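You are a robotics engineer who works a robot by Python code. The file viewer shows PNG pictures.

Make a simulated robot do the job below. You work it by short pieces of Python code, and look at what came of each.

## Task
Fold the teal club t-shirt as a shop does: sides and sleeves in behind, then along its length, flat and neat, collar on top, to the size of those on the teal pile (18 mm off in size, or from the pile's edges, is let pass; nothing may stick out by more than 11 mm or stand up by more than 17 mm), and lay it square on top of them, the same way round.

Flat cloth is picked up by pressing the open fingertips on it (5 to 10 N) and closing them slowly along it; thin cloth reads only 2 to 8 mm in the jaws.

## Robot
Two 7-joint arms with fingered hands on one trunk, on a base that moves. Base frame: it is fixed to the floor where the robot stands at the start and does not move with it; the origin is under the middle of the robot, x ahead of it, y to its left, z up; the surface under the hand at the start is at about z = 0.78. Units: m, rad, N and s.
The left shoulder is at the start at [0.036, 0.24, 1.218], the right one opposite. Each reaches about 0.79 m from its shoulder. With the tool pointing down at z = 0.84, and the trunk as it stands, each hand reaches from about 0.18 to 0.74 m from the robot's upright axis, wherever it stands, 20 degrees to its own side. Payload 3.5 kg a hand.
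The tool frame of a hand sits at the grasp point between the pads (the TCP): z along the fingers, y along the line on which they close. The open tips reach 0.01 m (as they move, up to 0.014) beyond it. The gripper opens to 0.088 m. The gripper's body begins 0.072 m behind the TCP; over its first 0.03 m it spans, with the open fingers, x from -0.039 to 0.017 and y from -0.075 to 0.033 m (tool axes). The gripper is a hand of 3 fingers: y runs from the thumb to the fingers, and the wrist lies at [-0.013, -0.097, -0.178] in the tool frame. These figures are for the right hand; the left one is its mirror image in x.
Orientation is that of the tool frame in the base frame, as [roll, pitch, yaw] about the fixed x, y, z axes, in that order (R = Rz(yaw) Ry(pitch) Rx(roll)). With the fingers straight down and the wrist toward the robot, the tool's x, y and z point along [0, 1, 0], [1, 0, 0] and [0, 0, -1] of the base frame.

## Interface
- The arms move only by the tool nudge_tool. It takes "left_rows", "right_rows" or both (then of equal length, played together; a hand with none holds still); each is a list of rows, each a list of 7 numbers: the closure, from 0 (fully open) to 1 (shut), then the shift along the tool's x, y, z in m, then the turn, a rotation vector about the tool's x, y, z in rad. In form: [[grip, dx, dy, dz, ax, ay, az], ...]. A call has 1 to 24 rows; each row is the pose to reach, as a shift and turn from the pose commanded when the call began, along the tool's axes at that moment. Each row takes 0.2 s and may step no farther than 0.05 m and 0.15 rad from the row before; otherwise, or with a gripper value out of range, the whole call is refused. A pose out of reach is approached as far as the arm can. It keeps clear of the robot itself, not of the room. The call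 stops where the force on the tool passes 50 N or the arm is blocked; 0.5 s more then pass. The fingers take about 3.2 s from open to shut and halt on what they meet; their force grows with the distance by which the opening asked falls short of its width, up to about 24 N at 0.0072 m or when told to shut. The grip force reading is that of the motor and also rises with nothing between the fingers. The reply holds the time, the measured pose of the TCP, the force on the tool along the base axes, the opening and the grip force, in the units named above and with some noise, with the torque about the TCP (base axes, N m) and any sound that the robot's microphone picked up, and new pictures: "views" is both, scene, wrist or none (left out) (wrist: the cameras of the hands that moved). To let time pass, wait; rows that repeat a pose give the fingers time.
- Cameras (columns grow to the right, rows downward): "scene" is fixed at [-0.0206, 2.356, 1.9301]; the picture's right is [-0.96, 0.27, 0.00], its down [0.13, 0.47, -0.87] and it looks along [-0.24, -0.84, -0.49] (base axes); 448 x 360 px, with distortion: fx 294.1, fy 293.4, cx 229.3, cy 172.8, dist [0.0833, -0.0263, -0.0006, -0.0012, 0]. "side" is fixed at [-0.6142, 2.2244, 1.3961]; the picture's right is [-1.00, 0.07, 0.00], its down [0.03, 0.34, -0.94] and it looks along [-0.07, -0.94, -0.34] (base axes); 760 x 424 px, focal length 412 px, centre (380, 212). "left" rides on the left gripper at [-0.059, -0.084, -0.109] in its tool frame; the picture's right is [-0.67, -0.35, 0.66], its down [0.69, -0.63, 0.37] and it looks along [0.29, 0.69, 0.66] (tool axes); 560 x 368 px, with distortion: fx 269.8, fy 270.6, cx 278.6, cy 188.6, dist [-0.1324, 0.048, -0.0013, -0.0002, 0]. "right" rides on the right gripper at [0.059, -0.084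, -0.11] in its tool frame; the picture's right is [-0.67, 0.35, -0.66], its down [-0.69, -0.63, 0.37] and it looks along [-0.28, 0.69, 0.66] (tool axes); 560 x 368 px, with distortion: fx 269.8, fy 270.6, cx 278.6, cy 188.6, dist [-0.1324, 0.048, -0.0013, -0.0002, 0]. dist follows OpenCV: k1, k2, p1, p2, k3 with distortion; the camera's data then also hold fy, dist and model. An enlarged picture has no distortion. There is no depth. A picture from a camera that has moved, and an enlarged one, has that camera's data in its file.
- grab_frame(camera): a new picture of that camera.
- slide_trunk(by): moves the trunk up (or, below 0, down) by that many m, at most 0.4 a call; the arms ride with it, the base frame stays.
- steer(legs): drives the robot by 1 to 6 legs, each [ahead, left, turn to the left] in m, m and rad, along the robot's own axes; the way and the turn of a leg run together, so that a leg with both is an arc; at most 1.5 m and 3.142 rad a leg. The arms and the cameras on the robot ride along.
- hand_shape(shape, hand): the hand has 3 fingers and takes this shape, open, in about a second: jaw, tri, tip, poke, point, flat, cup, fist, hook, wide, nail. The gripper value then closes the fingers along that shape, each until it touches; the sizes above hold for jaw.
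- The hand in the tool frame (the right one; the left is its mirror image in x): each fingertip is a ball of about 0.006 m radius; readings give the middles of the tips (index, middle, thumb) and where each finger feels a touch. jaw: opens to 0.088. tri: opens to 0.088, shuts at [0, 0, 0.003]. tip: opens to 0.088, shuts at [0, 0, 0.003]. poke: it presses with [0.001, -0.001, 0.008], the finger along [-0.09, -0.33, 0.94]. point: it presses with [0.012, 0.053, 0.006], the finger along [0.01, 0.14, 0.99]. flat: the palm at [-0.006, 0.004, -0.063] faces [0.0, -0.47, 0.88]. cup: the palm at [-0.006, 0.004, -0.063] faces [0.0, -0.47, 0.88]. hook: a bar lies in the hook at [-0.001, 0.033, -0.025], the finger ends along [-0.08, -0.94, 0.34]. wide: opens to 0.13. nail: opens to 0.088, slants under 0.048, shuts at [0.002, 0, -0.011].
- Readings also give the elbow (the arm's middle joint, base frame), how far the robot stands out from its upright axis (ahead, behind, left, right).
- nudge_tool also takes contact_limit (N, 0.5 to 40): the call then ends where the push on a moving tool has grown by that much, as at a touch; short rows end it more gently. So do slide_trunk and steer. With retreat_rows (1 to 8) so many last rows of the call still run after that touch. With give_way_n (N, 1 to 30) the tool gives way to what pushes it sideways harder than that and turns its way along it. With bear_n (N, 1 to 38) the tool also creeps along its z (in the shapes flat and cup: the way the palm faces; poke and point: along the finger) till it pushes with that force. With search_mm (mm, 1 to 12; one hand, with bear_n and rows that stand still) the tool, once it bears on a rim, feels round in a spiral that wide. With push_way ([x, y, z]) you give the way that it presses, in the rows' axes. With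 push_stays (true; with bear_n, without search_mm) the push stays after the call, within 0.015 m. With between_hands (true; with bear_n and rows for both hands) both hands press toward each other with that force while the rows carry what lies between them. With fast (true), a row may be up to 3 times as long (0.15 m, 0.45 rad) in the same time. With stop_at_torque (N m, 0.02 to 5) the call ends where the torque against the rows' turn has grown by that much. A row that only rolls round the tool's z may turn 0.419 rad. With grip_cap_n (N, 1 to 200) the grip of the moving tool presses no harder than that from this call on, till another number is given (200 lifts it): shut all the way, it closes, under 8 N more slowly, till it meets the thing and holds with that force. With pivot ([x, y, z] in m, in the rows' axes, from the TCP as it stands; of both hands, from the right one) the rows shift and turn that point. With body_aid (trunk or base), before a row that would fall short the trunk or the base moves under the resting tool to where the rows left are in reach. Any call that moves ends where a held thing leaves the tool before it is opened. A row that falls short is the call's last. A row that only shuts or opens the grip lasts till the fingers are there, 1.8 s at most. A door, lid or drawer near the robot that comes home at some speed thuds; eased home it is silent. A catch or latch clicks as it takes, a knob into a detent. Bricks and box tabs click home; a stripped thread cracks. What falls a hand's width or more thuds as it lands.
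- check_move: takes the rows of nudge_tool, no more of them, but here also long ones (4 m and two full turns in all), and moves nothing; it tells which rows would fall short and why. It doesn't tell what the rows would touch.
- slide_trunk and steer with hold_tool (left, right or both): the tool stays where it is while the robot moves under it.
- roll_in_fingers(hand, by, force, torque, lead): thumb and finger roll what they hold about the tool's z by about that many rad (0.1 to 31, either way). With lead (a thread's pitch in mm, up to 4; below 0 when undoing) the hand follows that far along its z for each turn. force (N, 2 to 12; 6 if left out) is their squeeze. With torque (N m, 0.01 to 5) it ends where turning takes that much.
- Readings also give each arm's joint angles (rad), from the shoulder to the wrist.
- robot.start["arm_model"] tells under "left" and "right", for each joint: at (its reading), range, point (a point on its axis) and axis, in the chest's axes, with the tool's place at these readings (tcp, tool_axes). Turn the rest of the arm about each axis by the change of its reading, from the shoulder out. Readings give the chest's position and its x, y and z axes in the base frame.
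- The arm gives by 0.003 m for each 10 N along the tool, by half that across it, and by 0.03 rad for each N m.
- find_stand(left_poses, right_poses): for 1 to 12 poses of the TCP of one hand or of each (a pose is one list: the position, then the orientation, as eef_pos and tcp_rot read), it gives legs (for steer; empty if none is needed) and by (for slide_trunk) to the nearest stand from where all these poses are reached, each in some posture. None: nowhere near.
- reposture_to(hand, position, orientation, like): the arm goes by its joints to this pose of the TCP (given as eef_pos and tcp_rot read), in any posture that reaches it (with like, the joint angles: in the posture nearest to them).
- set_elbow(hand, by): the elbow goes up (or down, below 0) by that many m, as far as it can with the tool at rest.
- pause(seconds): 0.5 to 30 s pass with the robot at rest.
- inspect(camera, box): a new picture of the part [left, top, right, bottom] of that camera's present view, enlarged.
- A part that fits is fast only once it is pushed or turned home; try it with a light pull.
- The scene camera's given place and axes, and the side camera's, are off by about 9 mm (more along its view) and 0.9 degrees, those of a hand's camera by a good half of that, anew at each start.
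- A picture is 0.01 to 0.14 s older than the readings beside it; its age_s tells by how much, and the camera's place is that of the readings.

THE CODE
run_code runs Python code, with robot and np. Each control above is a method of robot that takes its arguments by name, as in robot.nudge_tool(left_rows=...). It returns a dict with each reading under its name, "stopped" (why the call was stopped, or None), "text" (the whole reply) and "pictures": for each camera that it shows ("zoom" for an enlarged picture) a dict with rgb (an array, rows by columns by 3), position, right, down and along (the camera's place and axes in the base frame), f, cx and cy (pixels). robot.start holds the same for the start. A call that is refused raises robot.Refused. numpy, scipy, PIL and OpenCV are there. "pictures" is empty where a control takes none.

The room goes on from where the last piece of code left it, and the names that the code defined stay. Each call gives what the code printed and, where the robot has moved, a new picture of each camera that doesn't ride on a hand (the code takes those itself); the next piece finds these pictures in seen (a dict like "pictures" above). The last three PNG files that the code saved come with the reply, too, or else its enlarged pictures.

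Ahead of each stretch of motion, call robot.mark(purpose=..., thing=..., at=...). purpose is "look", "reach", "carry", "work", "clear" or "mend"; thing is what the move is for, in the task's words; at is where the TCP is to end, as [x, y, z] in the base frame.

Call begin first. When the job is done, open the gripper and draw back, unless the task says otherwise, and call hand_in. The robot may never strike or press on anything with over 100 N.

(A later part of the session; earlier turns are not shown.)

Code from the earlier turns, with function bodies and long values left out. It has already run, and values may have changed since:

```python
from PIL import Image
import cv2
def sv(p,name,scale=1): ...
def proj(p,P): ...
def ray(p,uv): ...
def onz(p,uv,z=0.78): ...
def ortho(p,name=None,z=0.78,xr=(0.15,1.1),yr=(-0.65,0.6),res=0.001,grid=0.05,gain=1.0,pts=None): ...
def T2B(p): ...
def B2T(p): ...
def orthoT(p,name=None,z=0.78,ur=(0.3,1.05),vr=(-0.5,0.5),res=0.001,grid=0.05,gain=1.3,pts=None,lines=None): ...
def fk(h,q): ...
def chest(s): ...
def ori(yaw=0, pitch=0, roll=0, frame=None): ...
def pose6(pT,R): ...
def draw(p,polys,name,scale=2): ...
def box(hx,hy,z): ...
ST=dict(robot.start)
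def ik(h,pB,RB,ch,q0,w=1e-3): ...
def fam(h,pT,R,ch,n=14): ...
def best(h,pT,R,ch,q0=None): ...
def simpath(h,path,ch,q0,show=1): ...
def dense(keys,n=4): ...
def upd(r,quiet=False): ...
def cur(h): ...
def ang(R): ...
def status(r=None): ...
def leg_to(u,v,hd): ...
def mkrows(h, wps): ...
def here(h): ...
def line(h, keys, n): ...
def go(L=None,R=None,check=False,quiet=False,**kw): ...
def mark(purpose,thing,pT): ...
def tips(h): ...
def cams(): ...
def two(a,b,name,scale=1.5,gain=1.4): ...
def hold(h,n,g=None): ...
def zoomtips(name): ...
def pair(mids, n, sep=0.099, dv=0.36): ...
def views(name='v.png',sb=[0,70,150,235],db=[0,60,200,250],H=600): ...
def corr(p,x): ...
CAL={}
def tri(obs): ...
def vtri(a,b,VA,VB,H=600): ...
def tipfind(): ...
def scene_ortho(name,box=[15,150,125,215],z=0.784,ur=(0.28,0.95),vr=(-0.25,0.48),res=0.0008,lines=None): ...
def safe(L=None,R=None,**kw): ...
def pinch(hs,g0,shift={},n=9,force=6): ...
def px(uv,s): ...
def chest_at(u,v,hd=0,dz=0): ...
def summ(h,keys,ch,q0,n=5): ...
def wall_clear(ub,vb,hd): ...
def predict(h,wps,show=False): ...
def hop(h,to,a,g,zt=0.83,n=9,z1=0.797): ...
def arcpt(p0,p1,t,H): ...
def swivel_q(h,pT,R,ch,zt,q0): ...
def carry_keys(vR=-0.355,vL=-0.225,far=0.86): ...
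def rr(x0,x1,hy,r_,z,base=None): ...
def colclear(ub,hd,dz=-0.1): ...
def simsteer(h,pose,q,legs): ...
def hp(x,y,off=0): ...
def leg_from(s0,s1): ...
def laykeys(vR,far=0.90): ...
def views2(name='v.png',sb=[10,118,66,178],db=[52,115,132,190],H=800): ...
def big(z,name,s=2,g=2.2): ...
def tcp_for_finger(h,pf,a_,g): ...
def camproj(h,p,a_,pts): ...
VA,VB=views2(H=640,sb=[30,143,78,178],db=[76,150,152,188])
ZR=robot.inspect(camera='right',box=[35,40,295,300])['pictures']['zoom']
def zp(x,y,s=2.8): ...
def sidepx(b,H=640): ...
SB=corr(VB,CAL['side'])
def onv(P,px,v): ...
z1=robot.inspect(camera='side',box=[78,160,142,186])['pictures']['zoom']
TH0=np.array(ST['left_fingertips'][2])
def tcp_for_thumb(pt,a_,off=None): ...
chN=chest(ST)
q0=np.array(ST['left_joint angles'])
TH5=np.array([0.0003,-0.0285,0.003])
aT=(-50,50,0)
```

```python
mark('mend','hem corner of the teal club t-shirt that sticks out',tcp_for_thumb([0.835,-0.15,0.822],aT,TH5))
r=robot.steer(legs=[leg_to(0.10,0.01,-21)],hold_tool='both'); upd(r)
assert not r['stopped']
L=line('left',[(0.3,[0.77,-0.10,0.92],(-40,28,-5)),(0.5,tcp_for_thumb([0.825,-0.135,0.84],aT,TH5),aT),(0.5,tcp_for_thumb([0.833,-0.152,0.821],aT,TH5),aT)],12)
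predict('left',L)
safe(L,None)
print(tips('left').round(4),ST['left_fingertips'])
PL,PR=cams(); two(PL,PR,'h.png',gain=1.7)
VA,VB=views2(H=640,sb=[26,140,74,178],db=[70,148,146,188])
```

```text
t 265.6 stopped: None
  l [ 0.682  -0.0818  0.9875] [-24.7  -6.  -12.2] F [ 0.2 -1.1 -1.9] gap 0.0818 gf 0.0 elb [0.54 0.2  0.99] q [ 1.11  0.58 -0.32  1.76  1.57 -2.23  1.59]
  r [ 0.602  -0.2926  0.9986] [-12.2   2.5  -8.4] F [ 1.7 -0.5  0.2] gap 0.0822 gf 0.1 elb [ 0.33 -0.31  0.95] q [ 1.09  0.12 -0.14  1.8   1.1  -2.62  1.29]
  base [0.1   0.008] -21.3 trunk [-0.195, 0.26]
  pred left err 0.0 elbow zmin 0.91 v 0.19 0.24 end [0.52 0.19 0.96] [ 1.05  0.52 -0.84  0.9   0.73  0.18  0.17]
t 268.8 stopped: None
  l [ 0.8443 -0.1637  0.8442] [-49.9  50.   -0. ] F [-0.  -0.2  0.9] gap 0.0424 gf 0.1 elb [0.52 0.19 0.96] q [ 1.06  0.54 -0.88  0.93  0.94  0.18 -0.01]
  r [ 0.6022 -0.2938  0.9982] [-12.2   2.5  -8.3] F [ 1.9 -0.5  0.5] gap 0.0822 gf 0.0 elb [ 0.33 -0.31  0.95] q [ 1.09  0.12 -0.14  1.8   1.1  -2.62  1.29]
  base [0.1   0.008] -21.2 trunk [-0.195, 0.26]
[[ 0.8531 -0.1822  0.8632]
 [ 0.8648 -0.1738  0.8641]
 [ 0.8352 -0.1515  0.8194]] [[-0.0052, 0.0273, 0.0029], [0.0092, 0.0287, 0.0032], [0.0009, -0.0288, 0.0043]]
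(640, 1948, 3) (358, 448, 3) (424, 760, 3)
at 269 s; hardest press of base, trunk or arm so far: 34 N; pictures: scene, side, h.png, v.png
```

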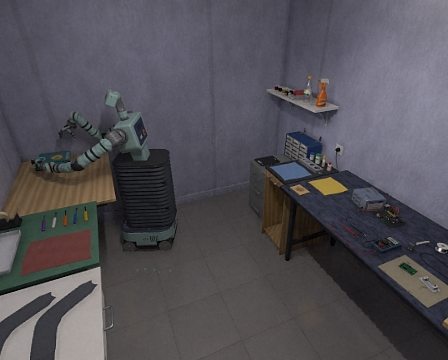

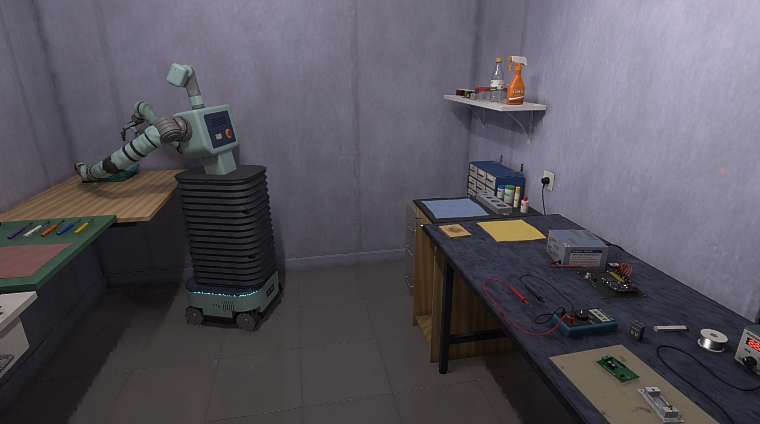

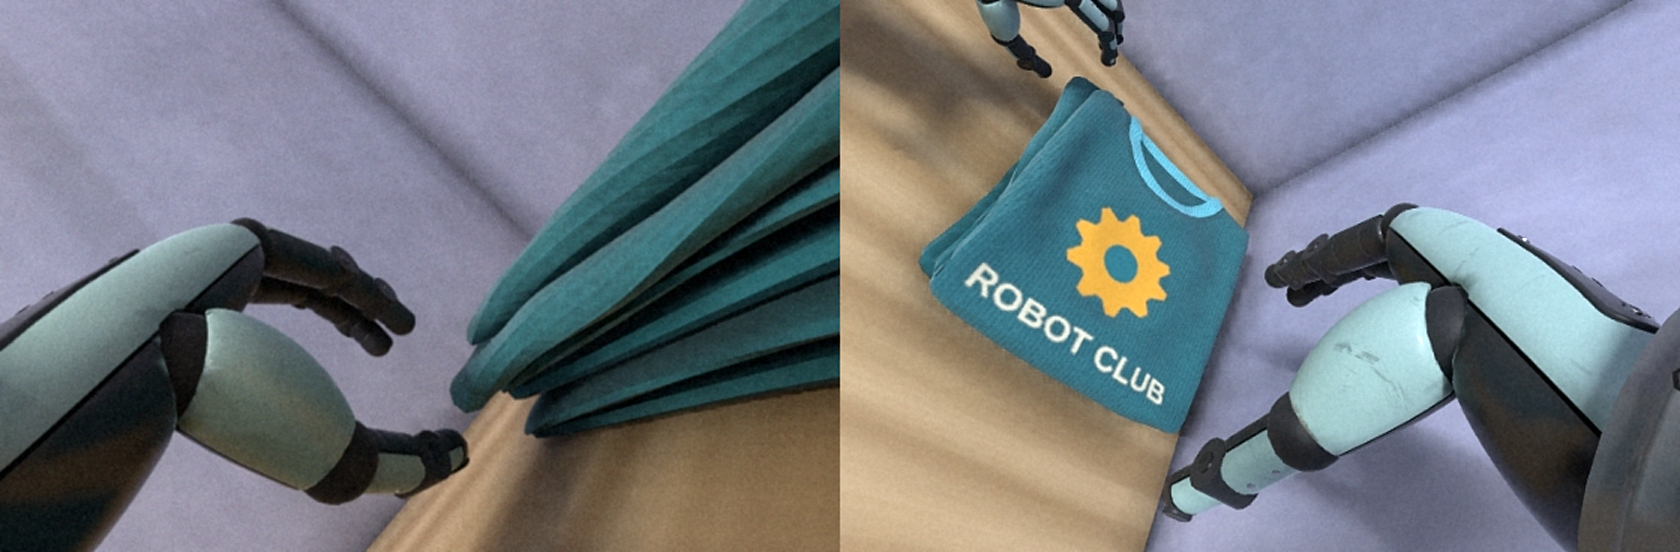

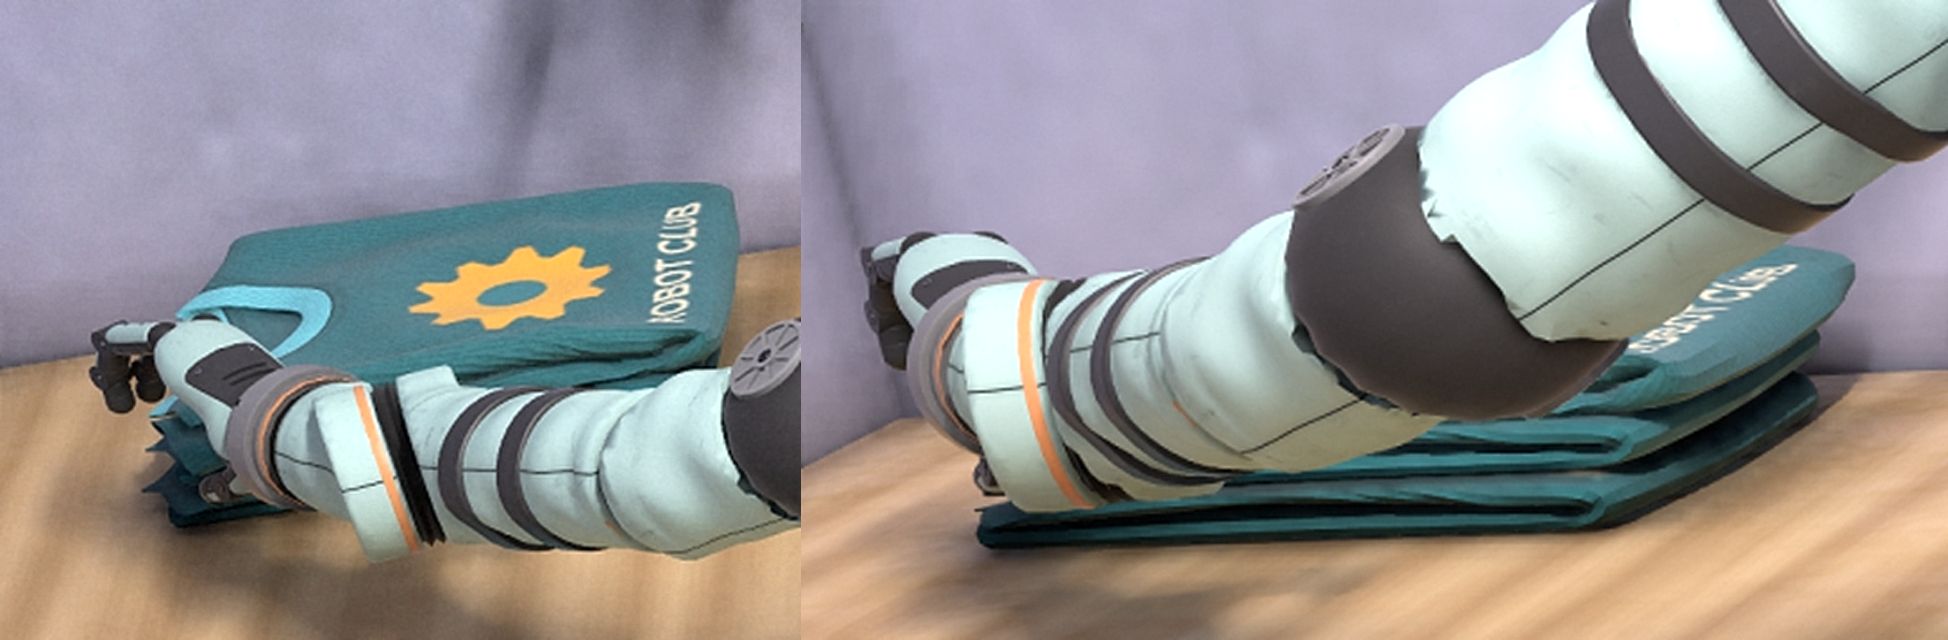

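```python
def upright(P,target,f=900,W=1000,H=760,g=2.0,pts=None):
    o=P['position']; al=T2B(target)-o; al/=np.linalg.norm(al); ri=np.cross(al,[0,0,1]); ri/=np.linalg.norm(ri); dn=np.cross(al,ri)
    xs,ys=np.meshgrid(np.arange(W)-W/2,np.arange(H)-H/2); D=xs[...,None]/f*ri+ys[...,None]/f*dn+al
    x=D@P['right']; y=D@P['down']; z=D@P['along']
    mx=(P['cx']+P['f']*x/z).astype(np.float32); my=(P['cy']+P['f']*y/z).astype(np.float32)
    im=np.clip(cv2.remap(P['rgb'],mx,my,cv2.INTER_CUBIC).astype(float)*g,0,255).astype(np.uint8)
    for q in (pts or []):
        d=T2B(q)-o; cv2.circle(im,(int(W/2+f*(d@ri)/(d@al)),int(H/2+f*(d@dn)/(d@al))),3,(255,60,60),-1)
    return im
def edgeviews(name='e.png',lb=[230,110,500,345],rb=[70,0,230,130]):
    ZL=robot.inspect(camera='left',box=lb)['pictures']['zoom']; ZR=robot.inspect(camera='right',box=rb)['pictures']['zoom']
    A=upright(ZL,[0.83,-0.185,0.825],f=1300,W=900,H=800,pts=[[0.84,v,z] for v in(-0.17,-0.18,-0.19,-0.2) for z in(0.81,0.82,0.83,0.84,0.85)])
    B=orthoT(ZR,None,z=0.828,ur=(0.70,0.90),vr=(-0.30,-0.12),res=0.00025,grid=0.01,gain=1.9)
    Image.fromarray(np.concatenate([A,B[:800]],1)).save(name); return ZL,ZR
ZL2,ZR2=edgeviews()
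print(B2T(ZL2['position']).round(3))
```

```text
[ 0.711 -0.097  0.851]
at 269 s; hardest press of base, trunk or arm so far: 34 N; pictures: e.png
```

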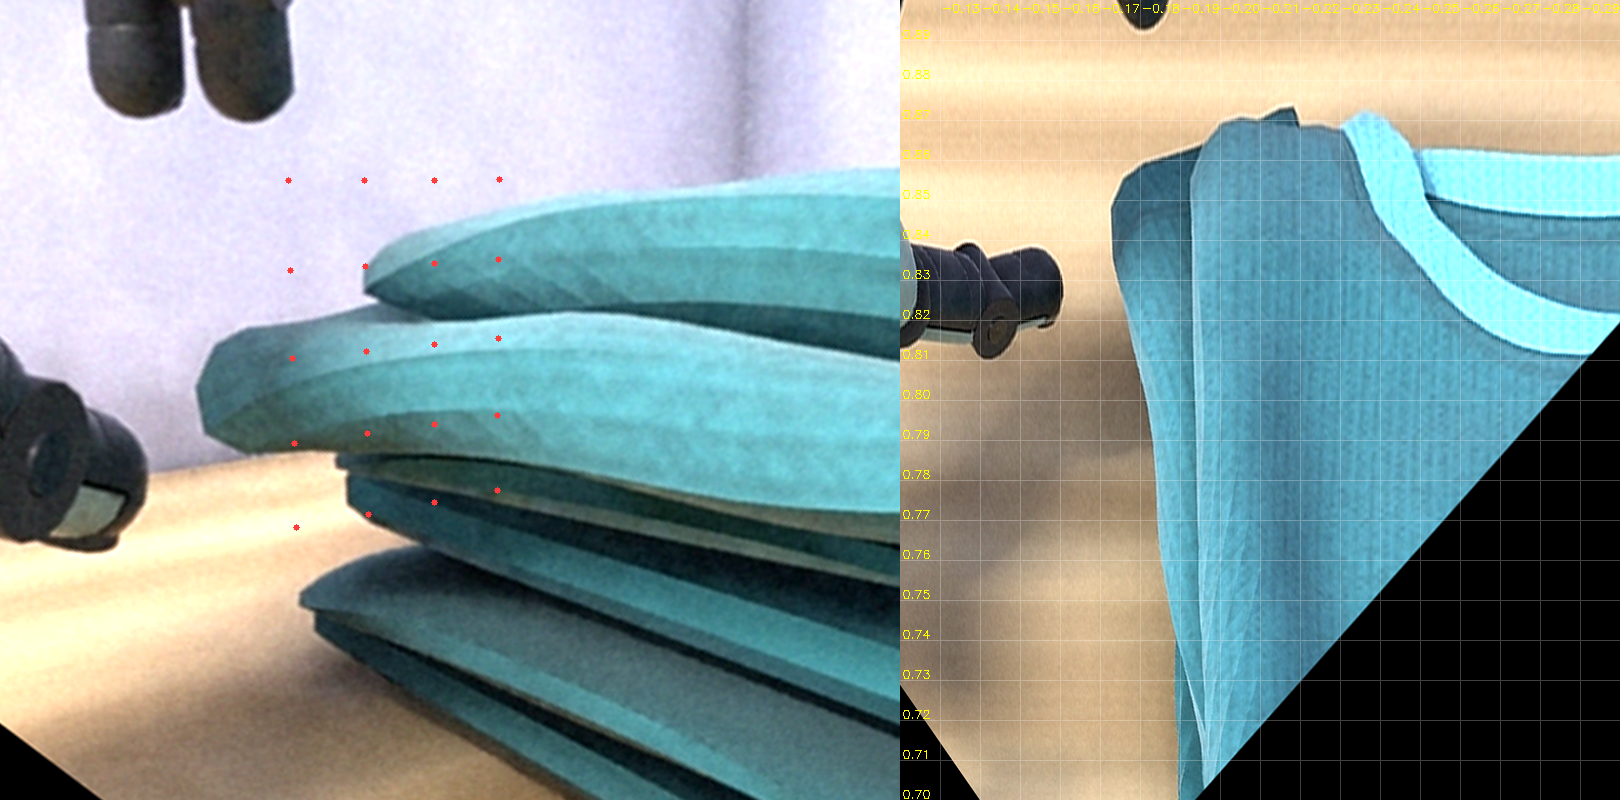

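```python
TH5=np.array(ST['left_fingertips'][2])
path=[(0.836,-0.158,0.823),(0.836,-0.164,0.825),(0.836,-0.169,0.826),(0.836,-0.174,0.8275),(0.836,-0.179,0.8285),(0.836,-0.184,0.8295),(0.836,-0.188,0.830)]
L=[(0.5,tcp_for_thumb(p_,aT,TH5),aT) for p_ in path]
mark('mend','tuck in the hem corner of the teal club t-shirt',L[-1][1])
safe(L,None); print(tips('left').round(4))
ZL2,ZR2=edgeviews()
PL,PR=cams(); two(PL,PR,'h.png',gain=1.7)
```

```text
t 271.3 stopped: None
  l [ 0.8438 -0.2022  0.8557] [-49.7  49.9  -0.1] F [ 2.4  0.9 -0.2] gap 0.0438 gf 0.1 elb [0.52 0.16 0.97] q [ 1.12  0.44 -0.85  0.83  0.93  0.15 -0.02]
  r [ 0.602  -0.2937  0.9983] [-12.2   2.5  -8.4] F [ 2.2 -0.6  0.8] gap 0.0822 gf 0.1 elb [ 0.33 -0.31  0.95] q [ 1.09  0.12 -0.14  1.8   1.1  -2.62  1.29]
  base [0.1   0.008] -21.2 trunk [-0.195, 0.26]
[[ 0.8527 -0.2207  0.8747]
 [ 0.8644 -0.2123  0.8756]
 [ 0.8339 -0.1881  0.8322]]
at 271 s; hardest press of base, trunk or arm so far: 34 N; pictures: scene, side, e.png, h.png
```

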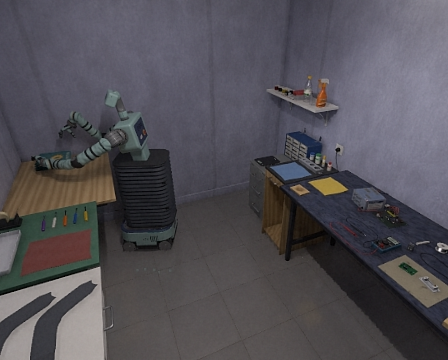

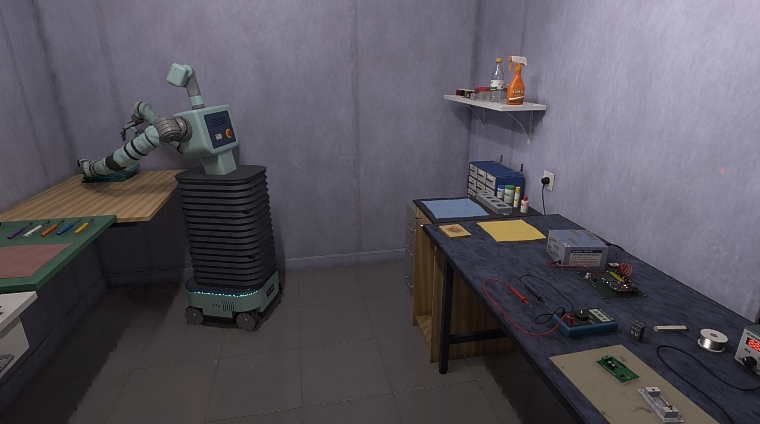

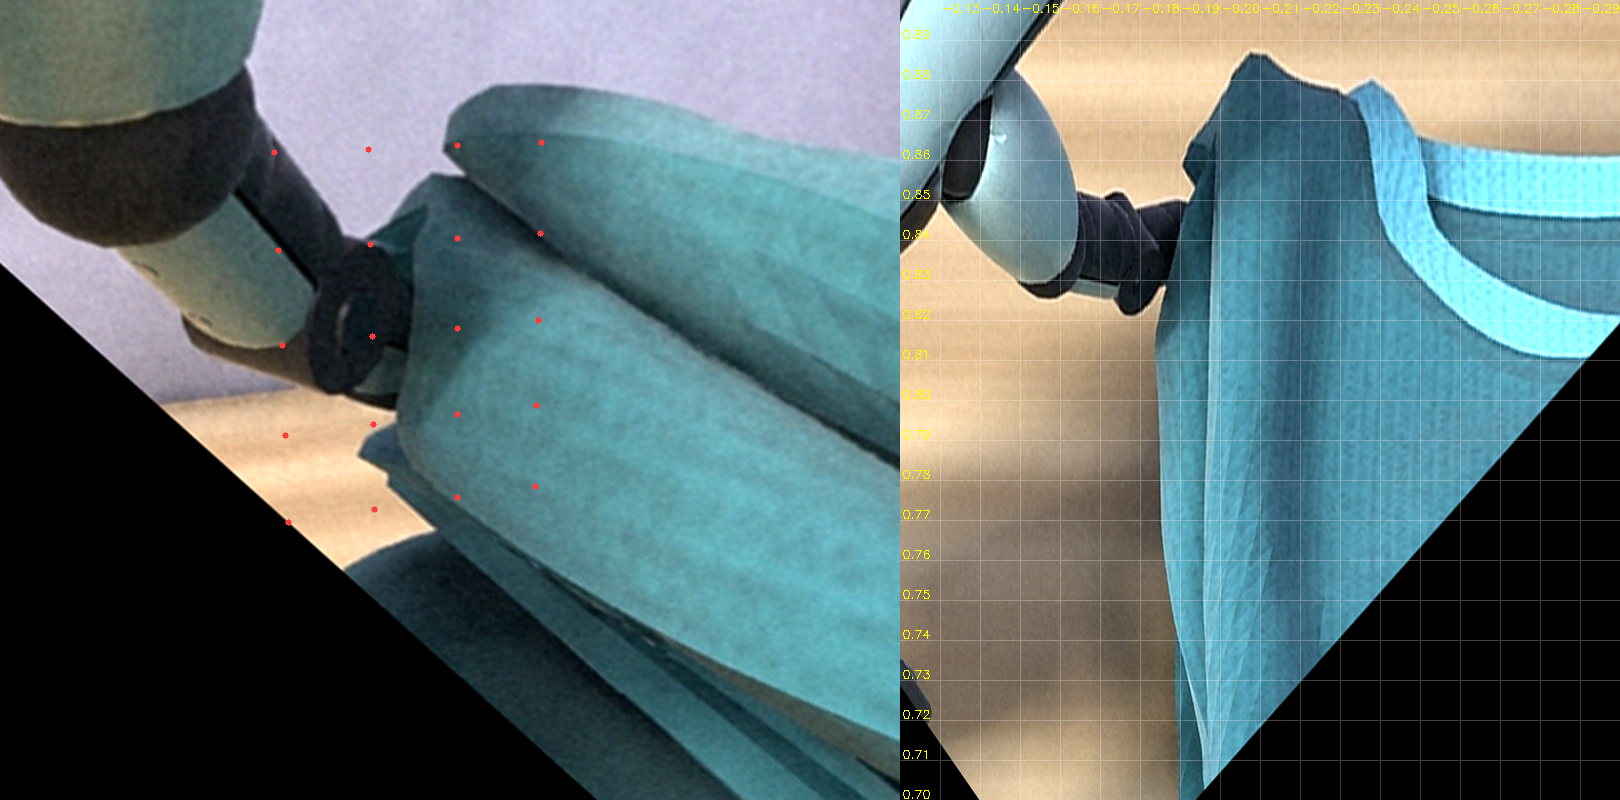

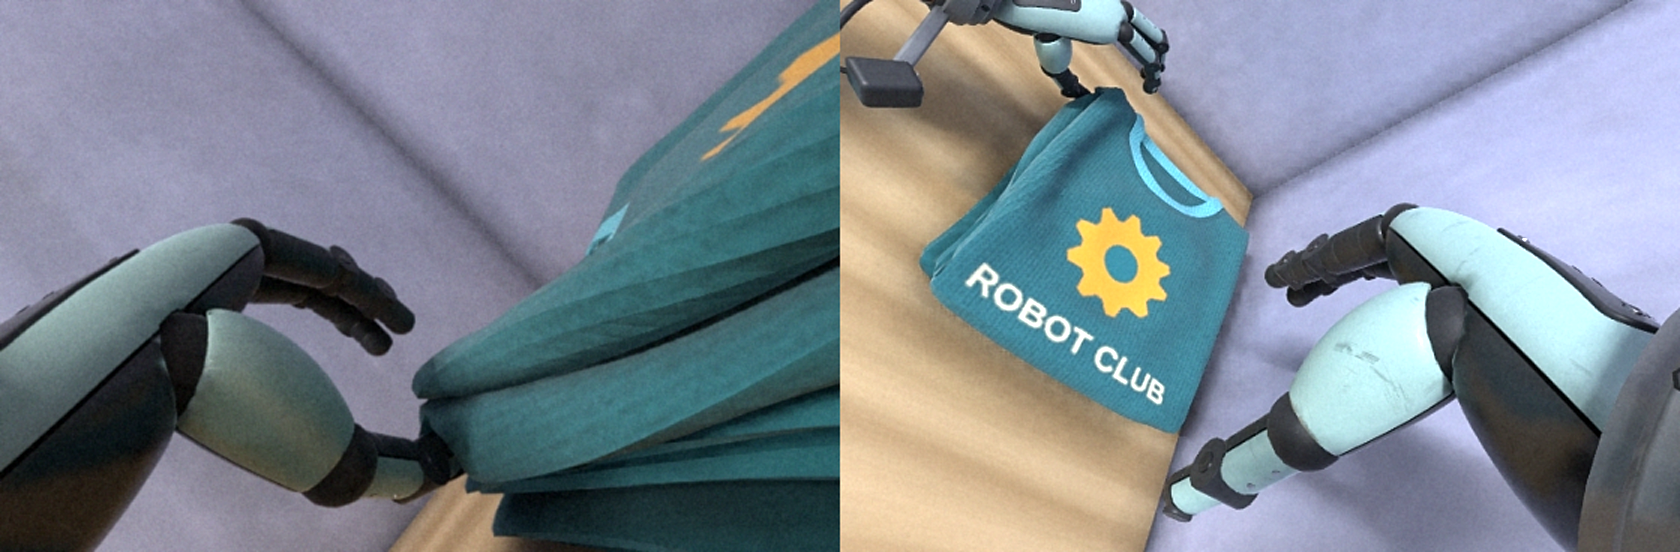

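```python
path=[(0.833,-0.180,0.832),(0.829,-0.173,0.834),(0.825,-0.170,0.838),(0.823,-0.171,0.841)]
L=[(0.5,tcp_for_thumb(p_,aT,TH5),aT) for p_ in path]
safe(L,None); print(tips('left').round(4))
ZL2,ZR2=edgeviews(lb=[230,140,500,368])
```

```text
t 272.6 stopped: None
  l [ 0.8315 -0.1824  0.8664] [-50.5  50.2   0.2] F [ 2.1 -0.3 -0.7] gap 0.0442 gf 0.0 elb [0.51 0.18 0.95] q [ 1.    0.48 -0.68  1.03  0.92  0.02 -0.09]
  r [ 0.602  -0.2936  0.9983] [-12.2   2.5  -8.4] F [ 2.1 -0.6  0.8] gap 0.0822 gf 0.0 elb [ 0.33 -0.31  0.95] q [ 1.09  0.12 -0.14  1.8   1.1  -2.62  1.29]
  base [0.1   0.008] -21.2 trunk [-0.195, 0.26]
[[ 0.84   -0.2009  0.8855]
 [ 0.8518 -0.1926  0.8864]
 [ 0.8201 -0.1683  0.8428]]
at 273 s; hardest press of base, trunk or arm so far: 34 N; pictures: scene, side, e.png
```

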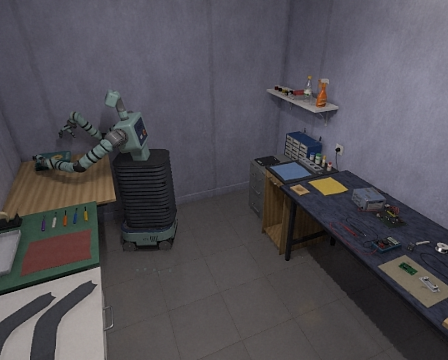

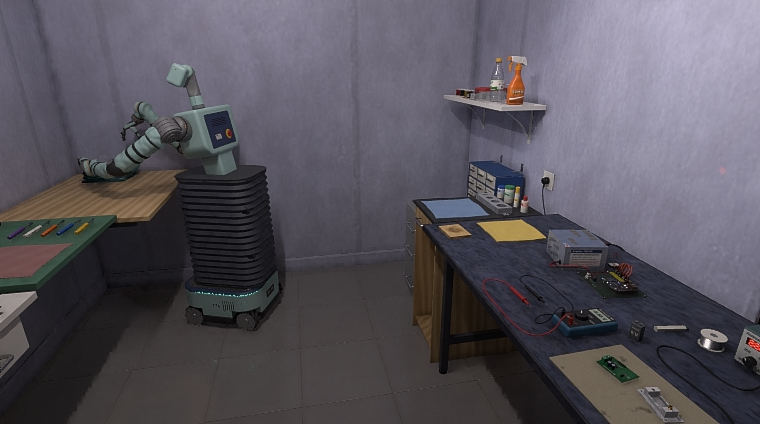

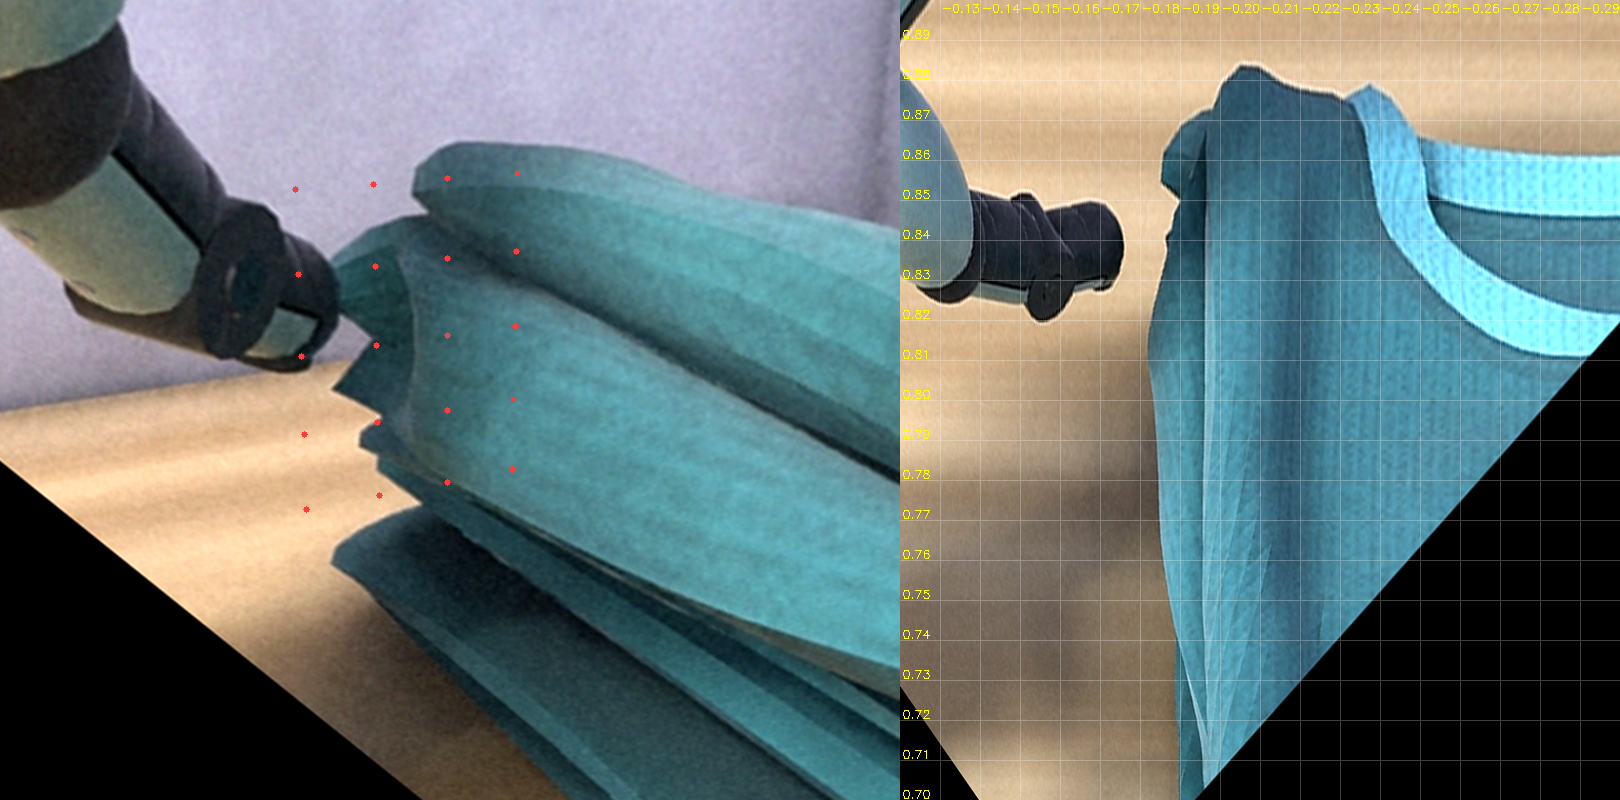

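```python
path=[(0.822,-0.175,0.837),(0.822,-0.181,0.836),(0.822,-0.187,0.836),(0.822,-0.192,0.8355),(0.822,-0.197,0.835),(0.822,-0.202,0.834),(0.822,-0.206,0.833)]
L=[(0.5,tcp_for_thumb(p_,aT,TH5),aT) for p_ in path]
safe(L,None); print(tips('left').round(4))
ZL2,ZR2=edgeviews(lb=[210,120,500,368])
PL,PR=cams(); two(PL,PR,'h.png',gain=1.7)
```

```text
t 274.4 stopped: None
  l [ 0.8313 -0.2194  0.8574] [-49.7  49.7  -0.2] F [ 2.   1.2 -0.2] gap 0.0438 gf 0.0 elb [0.51 0.14 0.95] q [ 1.08  0.37 -0.71  0.86  0.9   0.07 -0.1 ]
  r [ 0.602  -0.2939  0.9982] [-12.3   2.5  -8.4] F [ 2.  -0.7  0.8] gap 0.0822 gf 0.1 elb [ 0.33 -0.31  0.95] q [ 1.09  0.12 -0.14  1.8   1.1  -2.62  1.29]
  base [0.1   0.008] -21.2 trunk [-0.195, 0.26]
[[ 0.8401 -0.238   0.8764]
 [ 0.8519 -0.2295  0.8772]
 [ 0.8204 -0.2063  0.8351]]
at 275 s; hardest press of base, trunk or arm so far: 34 N; pictures: scene, side, e.png, h.png
```

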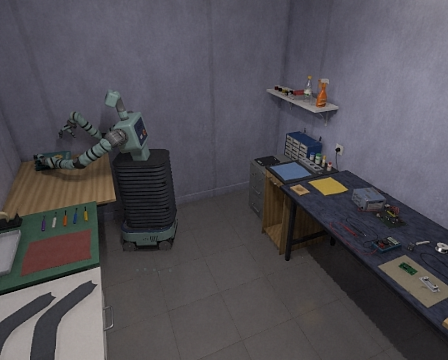

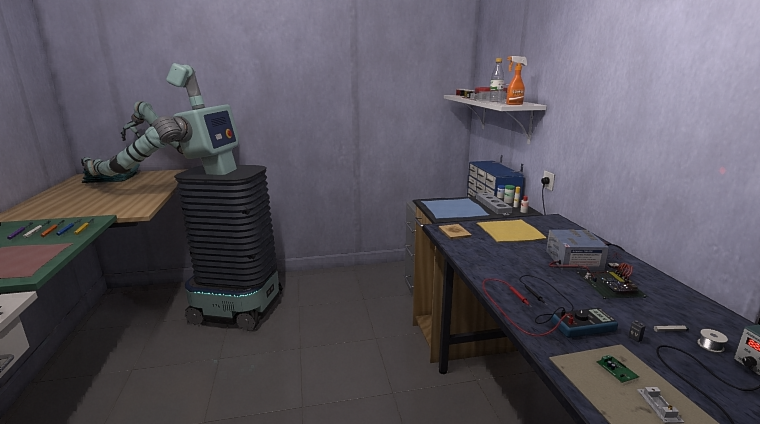

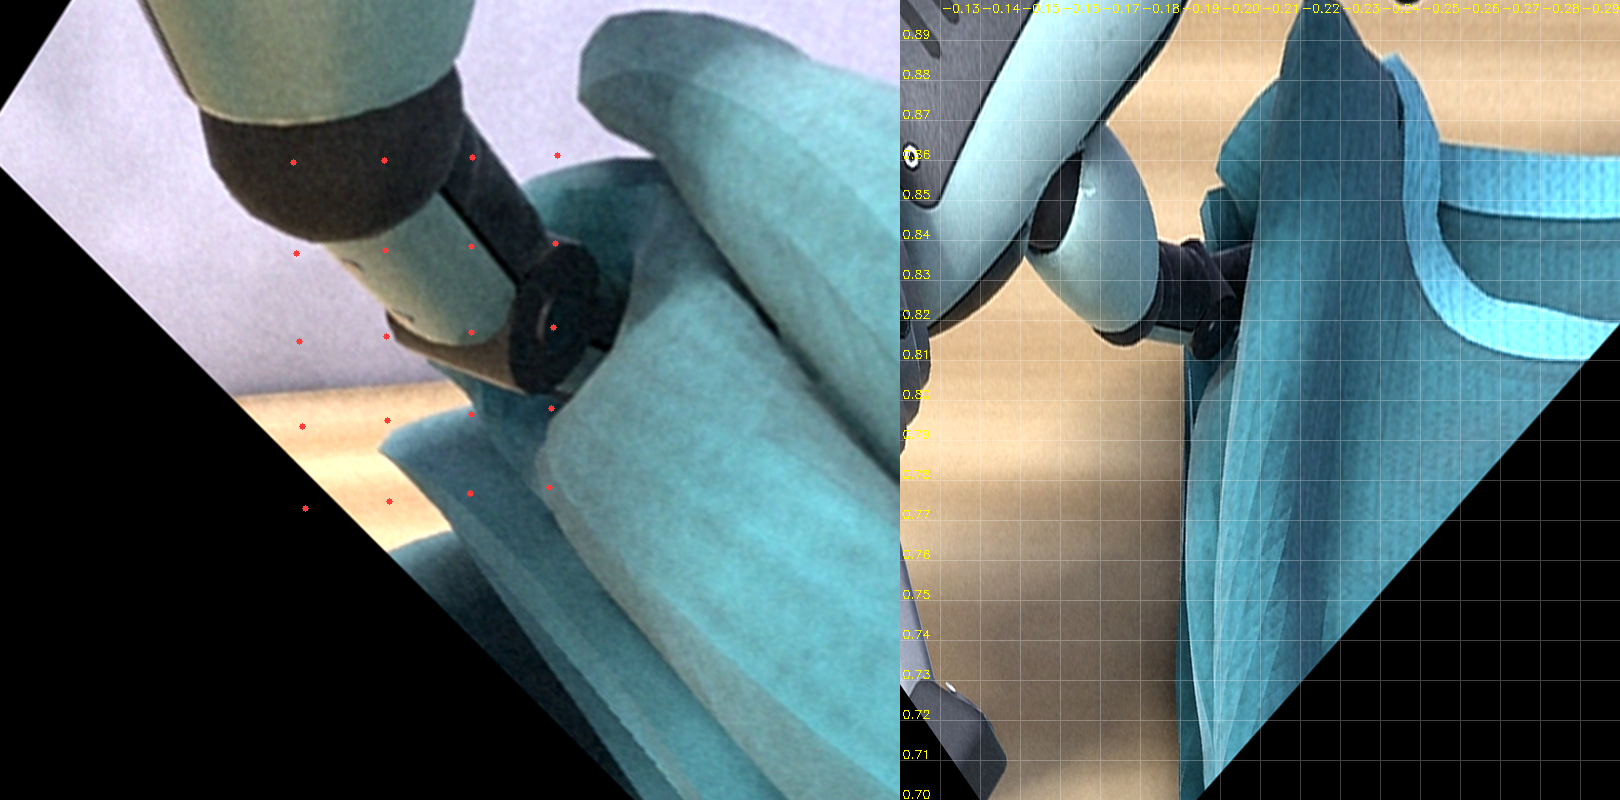

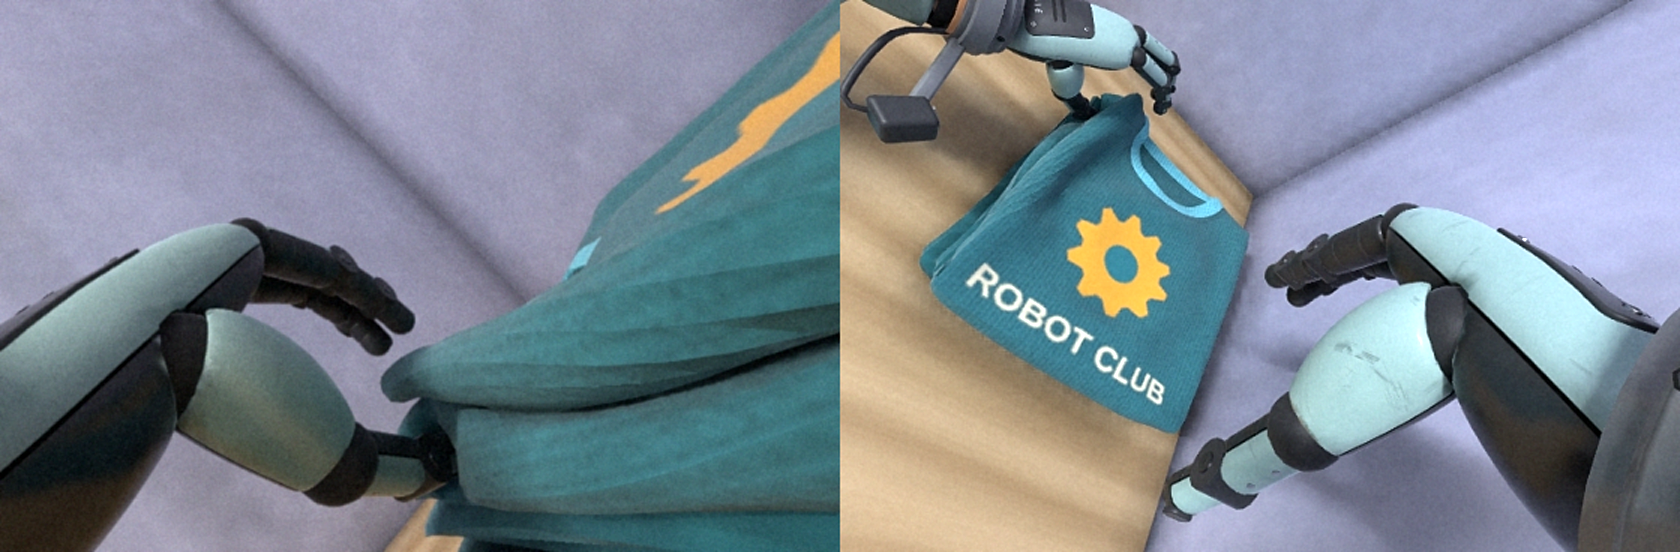

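```python
path=[(0.822,-0.204,0.830),(0.820,-0.197,0.834),(0.816,-0.186,0.836),(0.806,-0.177,0.835),(0.793,-0.175,0.833),(0.783,-0.179,0.832),(0.781,-0.186,0.832),(0.781,-0.192,0.832),(0.781,-0.197,0.8315),(0.781,-0.201,0.831)]
L=[(0.5,tcp_for_thumb(p_,aT,TH5),aT) for p_ in path]
predict('left',L)
safe(L,None); print(tips('left').round(4))
ZL2,ZR2=edgeviews(lb=[210,120,500,368])
PL,PR=cams(); two(PL,PR,'h.png',gain=1.7)
```

```text
pred left err 0.0 elbow zmin 0.9 v 0.14 0.18 end [0.47 0.15 0.9 ] [ 0.87  0.27 -0.41  1.12  0.73 -0.14 -0.14]
t 277.8 stopped: None
  l [ 0.7908 -0.2128  0.8558] [-49.9  50.1   0.1] F [0.8 0.3 0.1] gap 0.0438 gf 0.0 elb [0.47 0.15 0.9 ] q [ 0.86  0.26 -0.38  1.14  0.73 -0.17 -0.17]
  r [ 0.602  -0.2939  0.9982] [-12.2   2.5  -8.3] F [ 2.  -0.6  0.7] gap 0.0822 gf 0.1 elb [ 0.33 -0.31  0.95] q [ 1.09  0.12 -0.14  1.8   1.1  -2.62  1.29]
  base [0.1   0.008] -21.2 trunk [-0.195, 0.26]
[[ 0.7995 -0.2312  0.8749]
 [ 0.8112 -0.2228  0.8758]
 [ 0.7807 -0.1995  0.832 ]]
at 278 s; hardest press of base, trunk or arm so far: 34 N; pictures: scene, side, e.png, h.png
```

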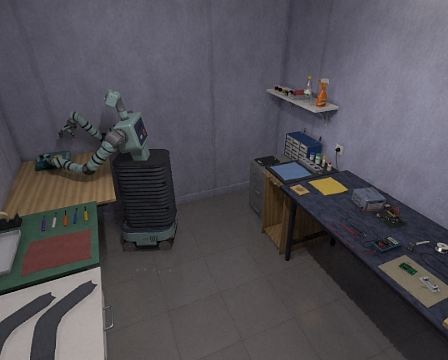

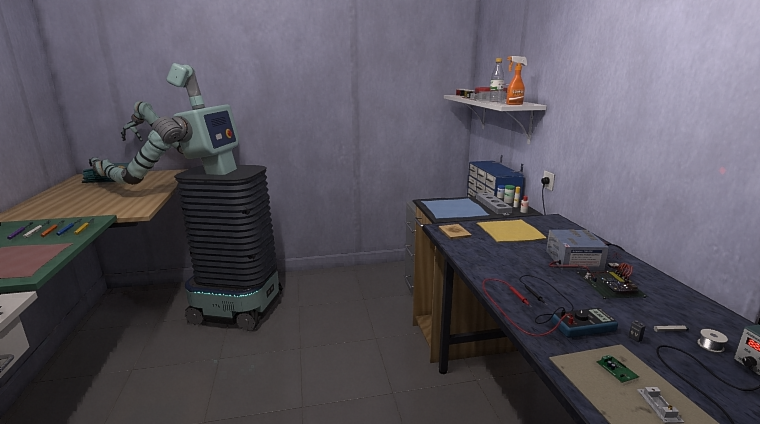

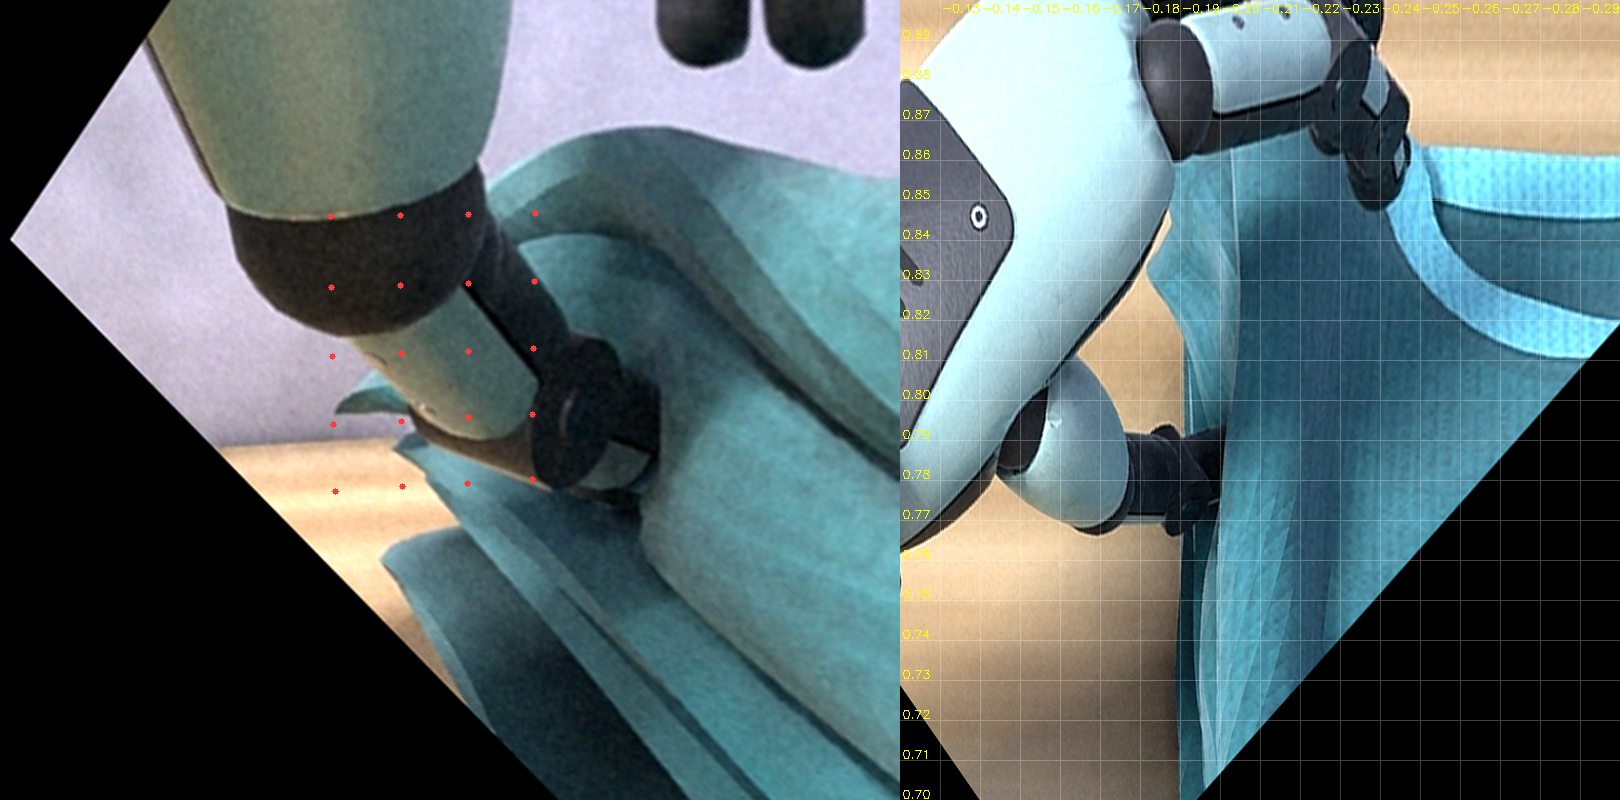

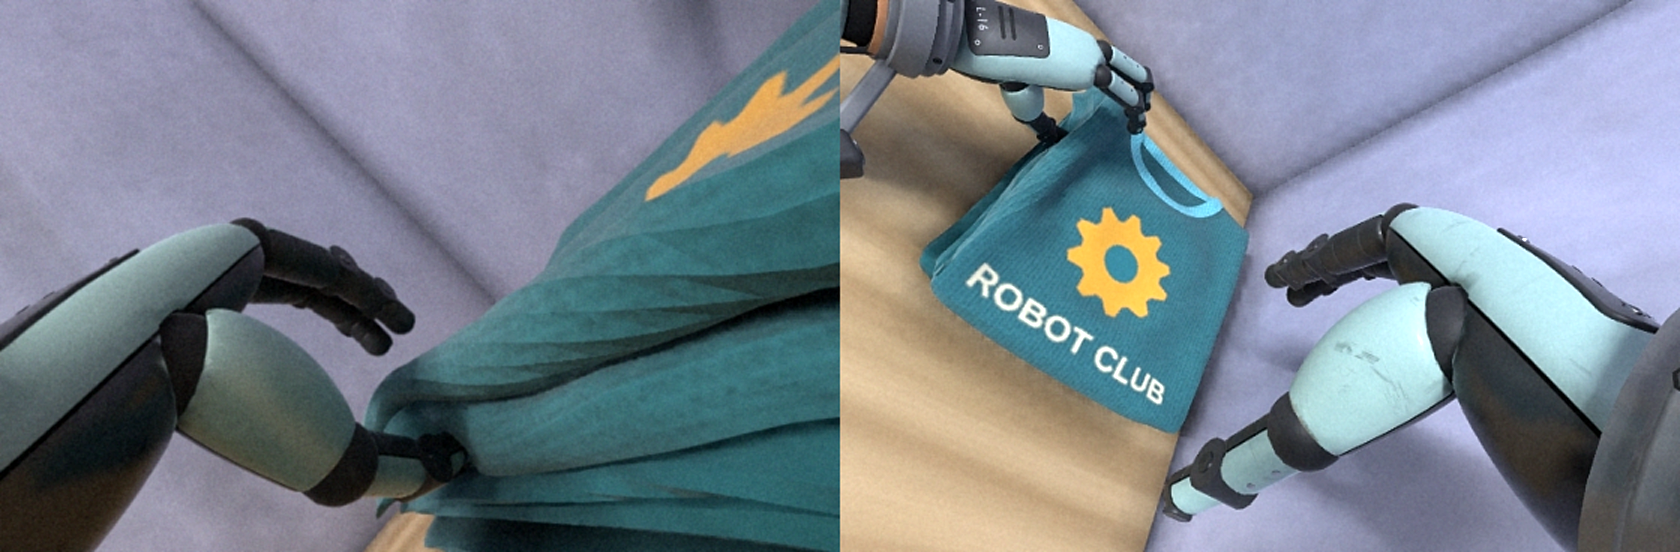

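```python
def pressdown(h,F=5,n=6):
    R0=cur(h)[1]; w=R0.T@np.array([0,0,-1.0])
    return upd(robot.nudge_tool(**{h+'_rows':hold(h,n)},bear_n=F,push_way=[float(x) for x in w]))
pressdown('left',5,6); print(tips('left').round(4))
ZL2,ZR2=edgeviews(lb=[210,120,500,368])
```

```text
t 279.5 stopped: None
  l [ 0.789  -0.2122  0.8523] [-49.8  50.2   0. ] F [-0.5  1.8  5.8] gap 0.0424 gf 0.1 elb [0.47 0.15 0.9 ] q [ 0.86  0.26 -0.4   1.13  0.74 -0.15 -0.18]
  r [ 0.601  -0.2932  0.9988] [-12.2   2.6  -8.4] F [ 2.  -0.6  0.7] gap 0.0822 gf 0.0 elb [ 0.33 -0.31  0.95] q [ 1.09  0.12 -0.14  1.8   1.1  -2.61  1.28]
  base [0.1   0.008] -21.2 trunk [-0.195, 0.26]
[[ 0.7978 -0.2306  0.8714]
 [ 0.8095 -0.2222  0.8723]
 [ 0.7802 -0.2017  0.8302]]
at 279 s; hardest press of base, trunk or arm so far: 34 N; pictures: scene, side, e.png
```

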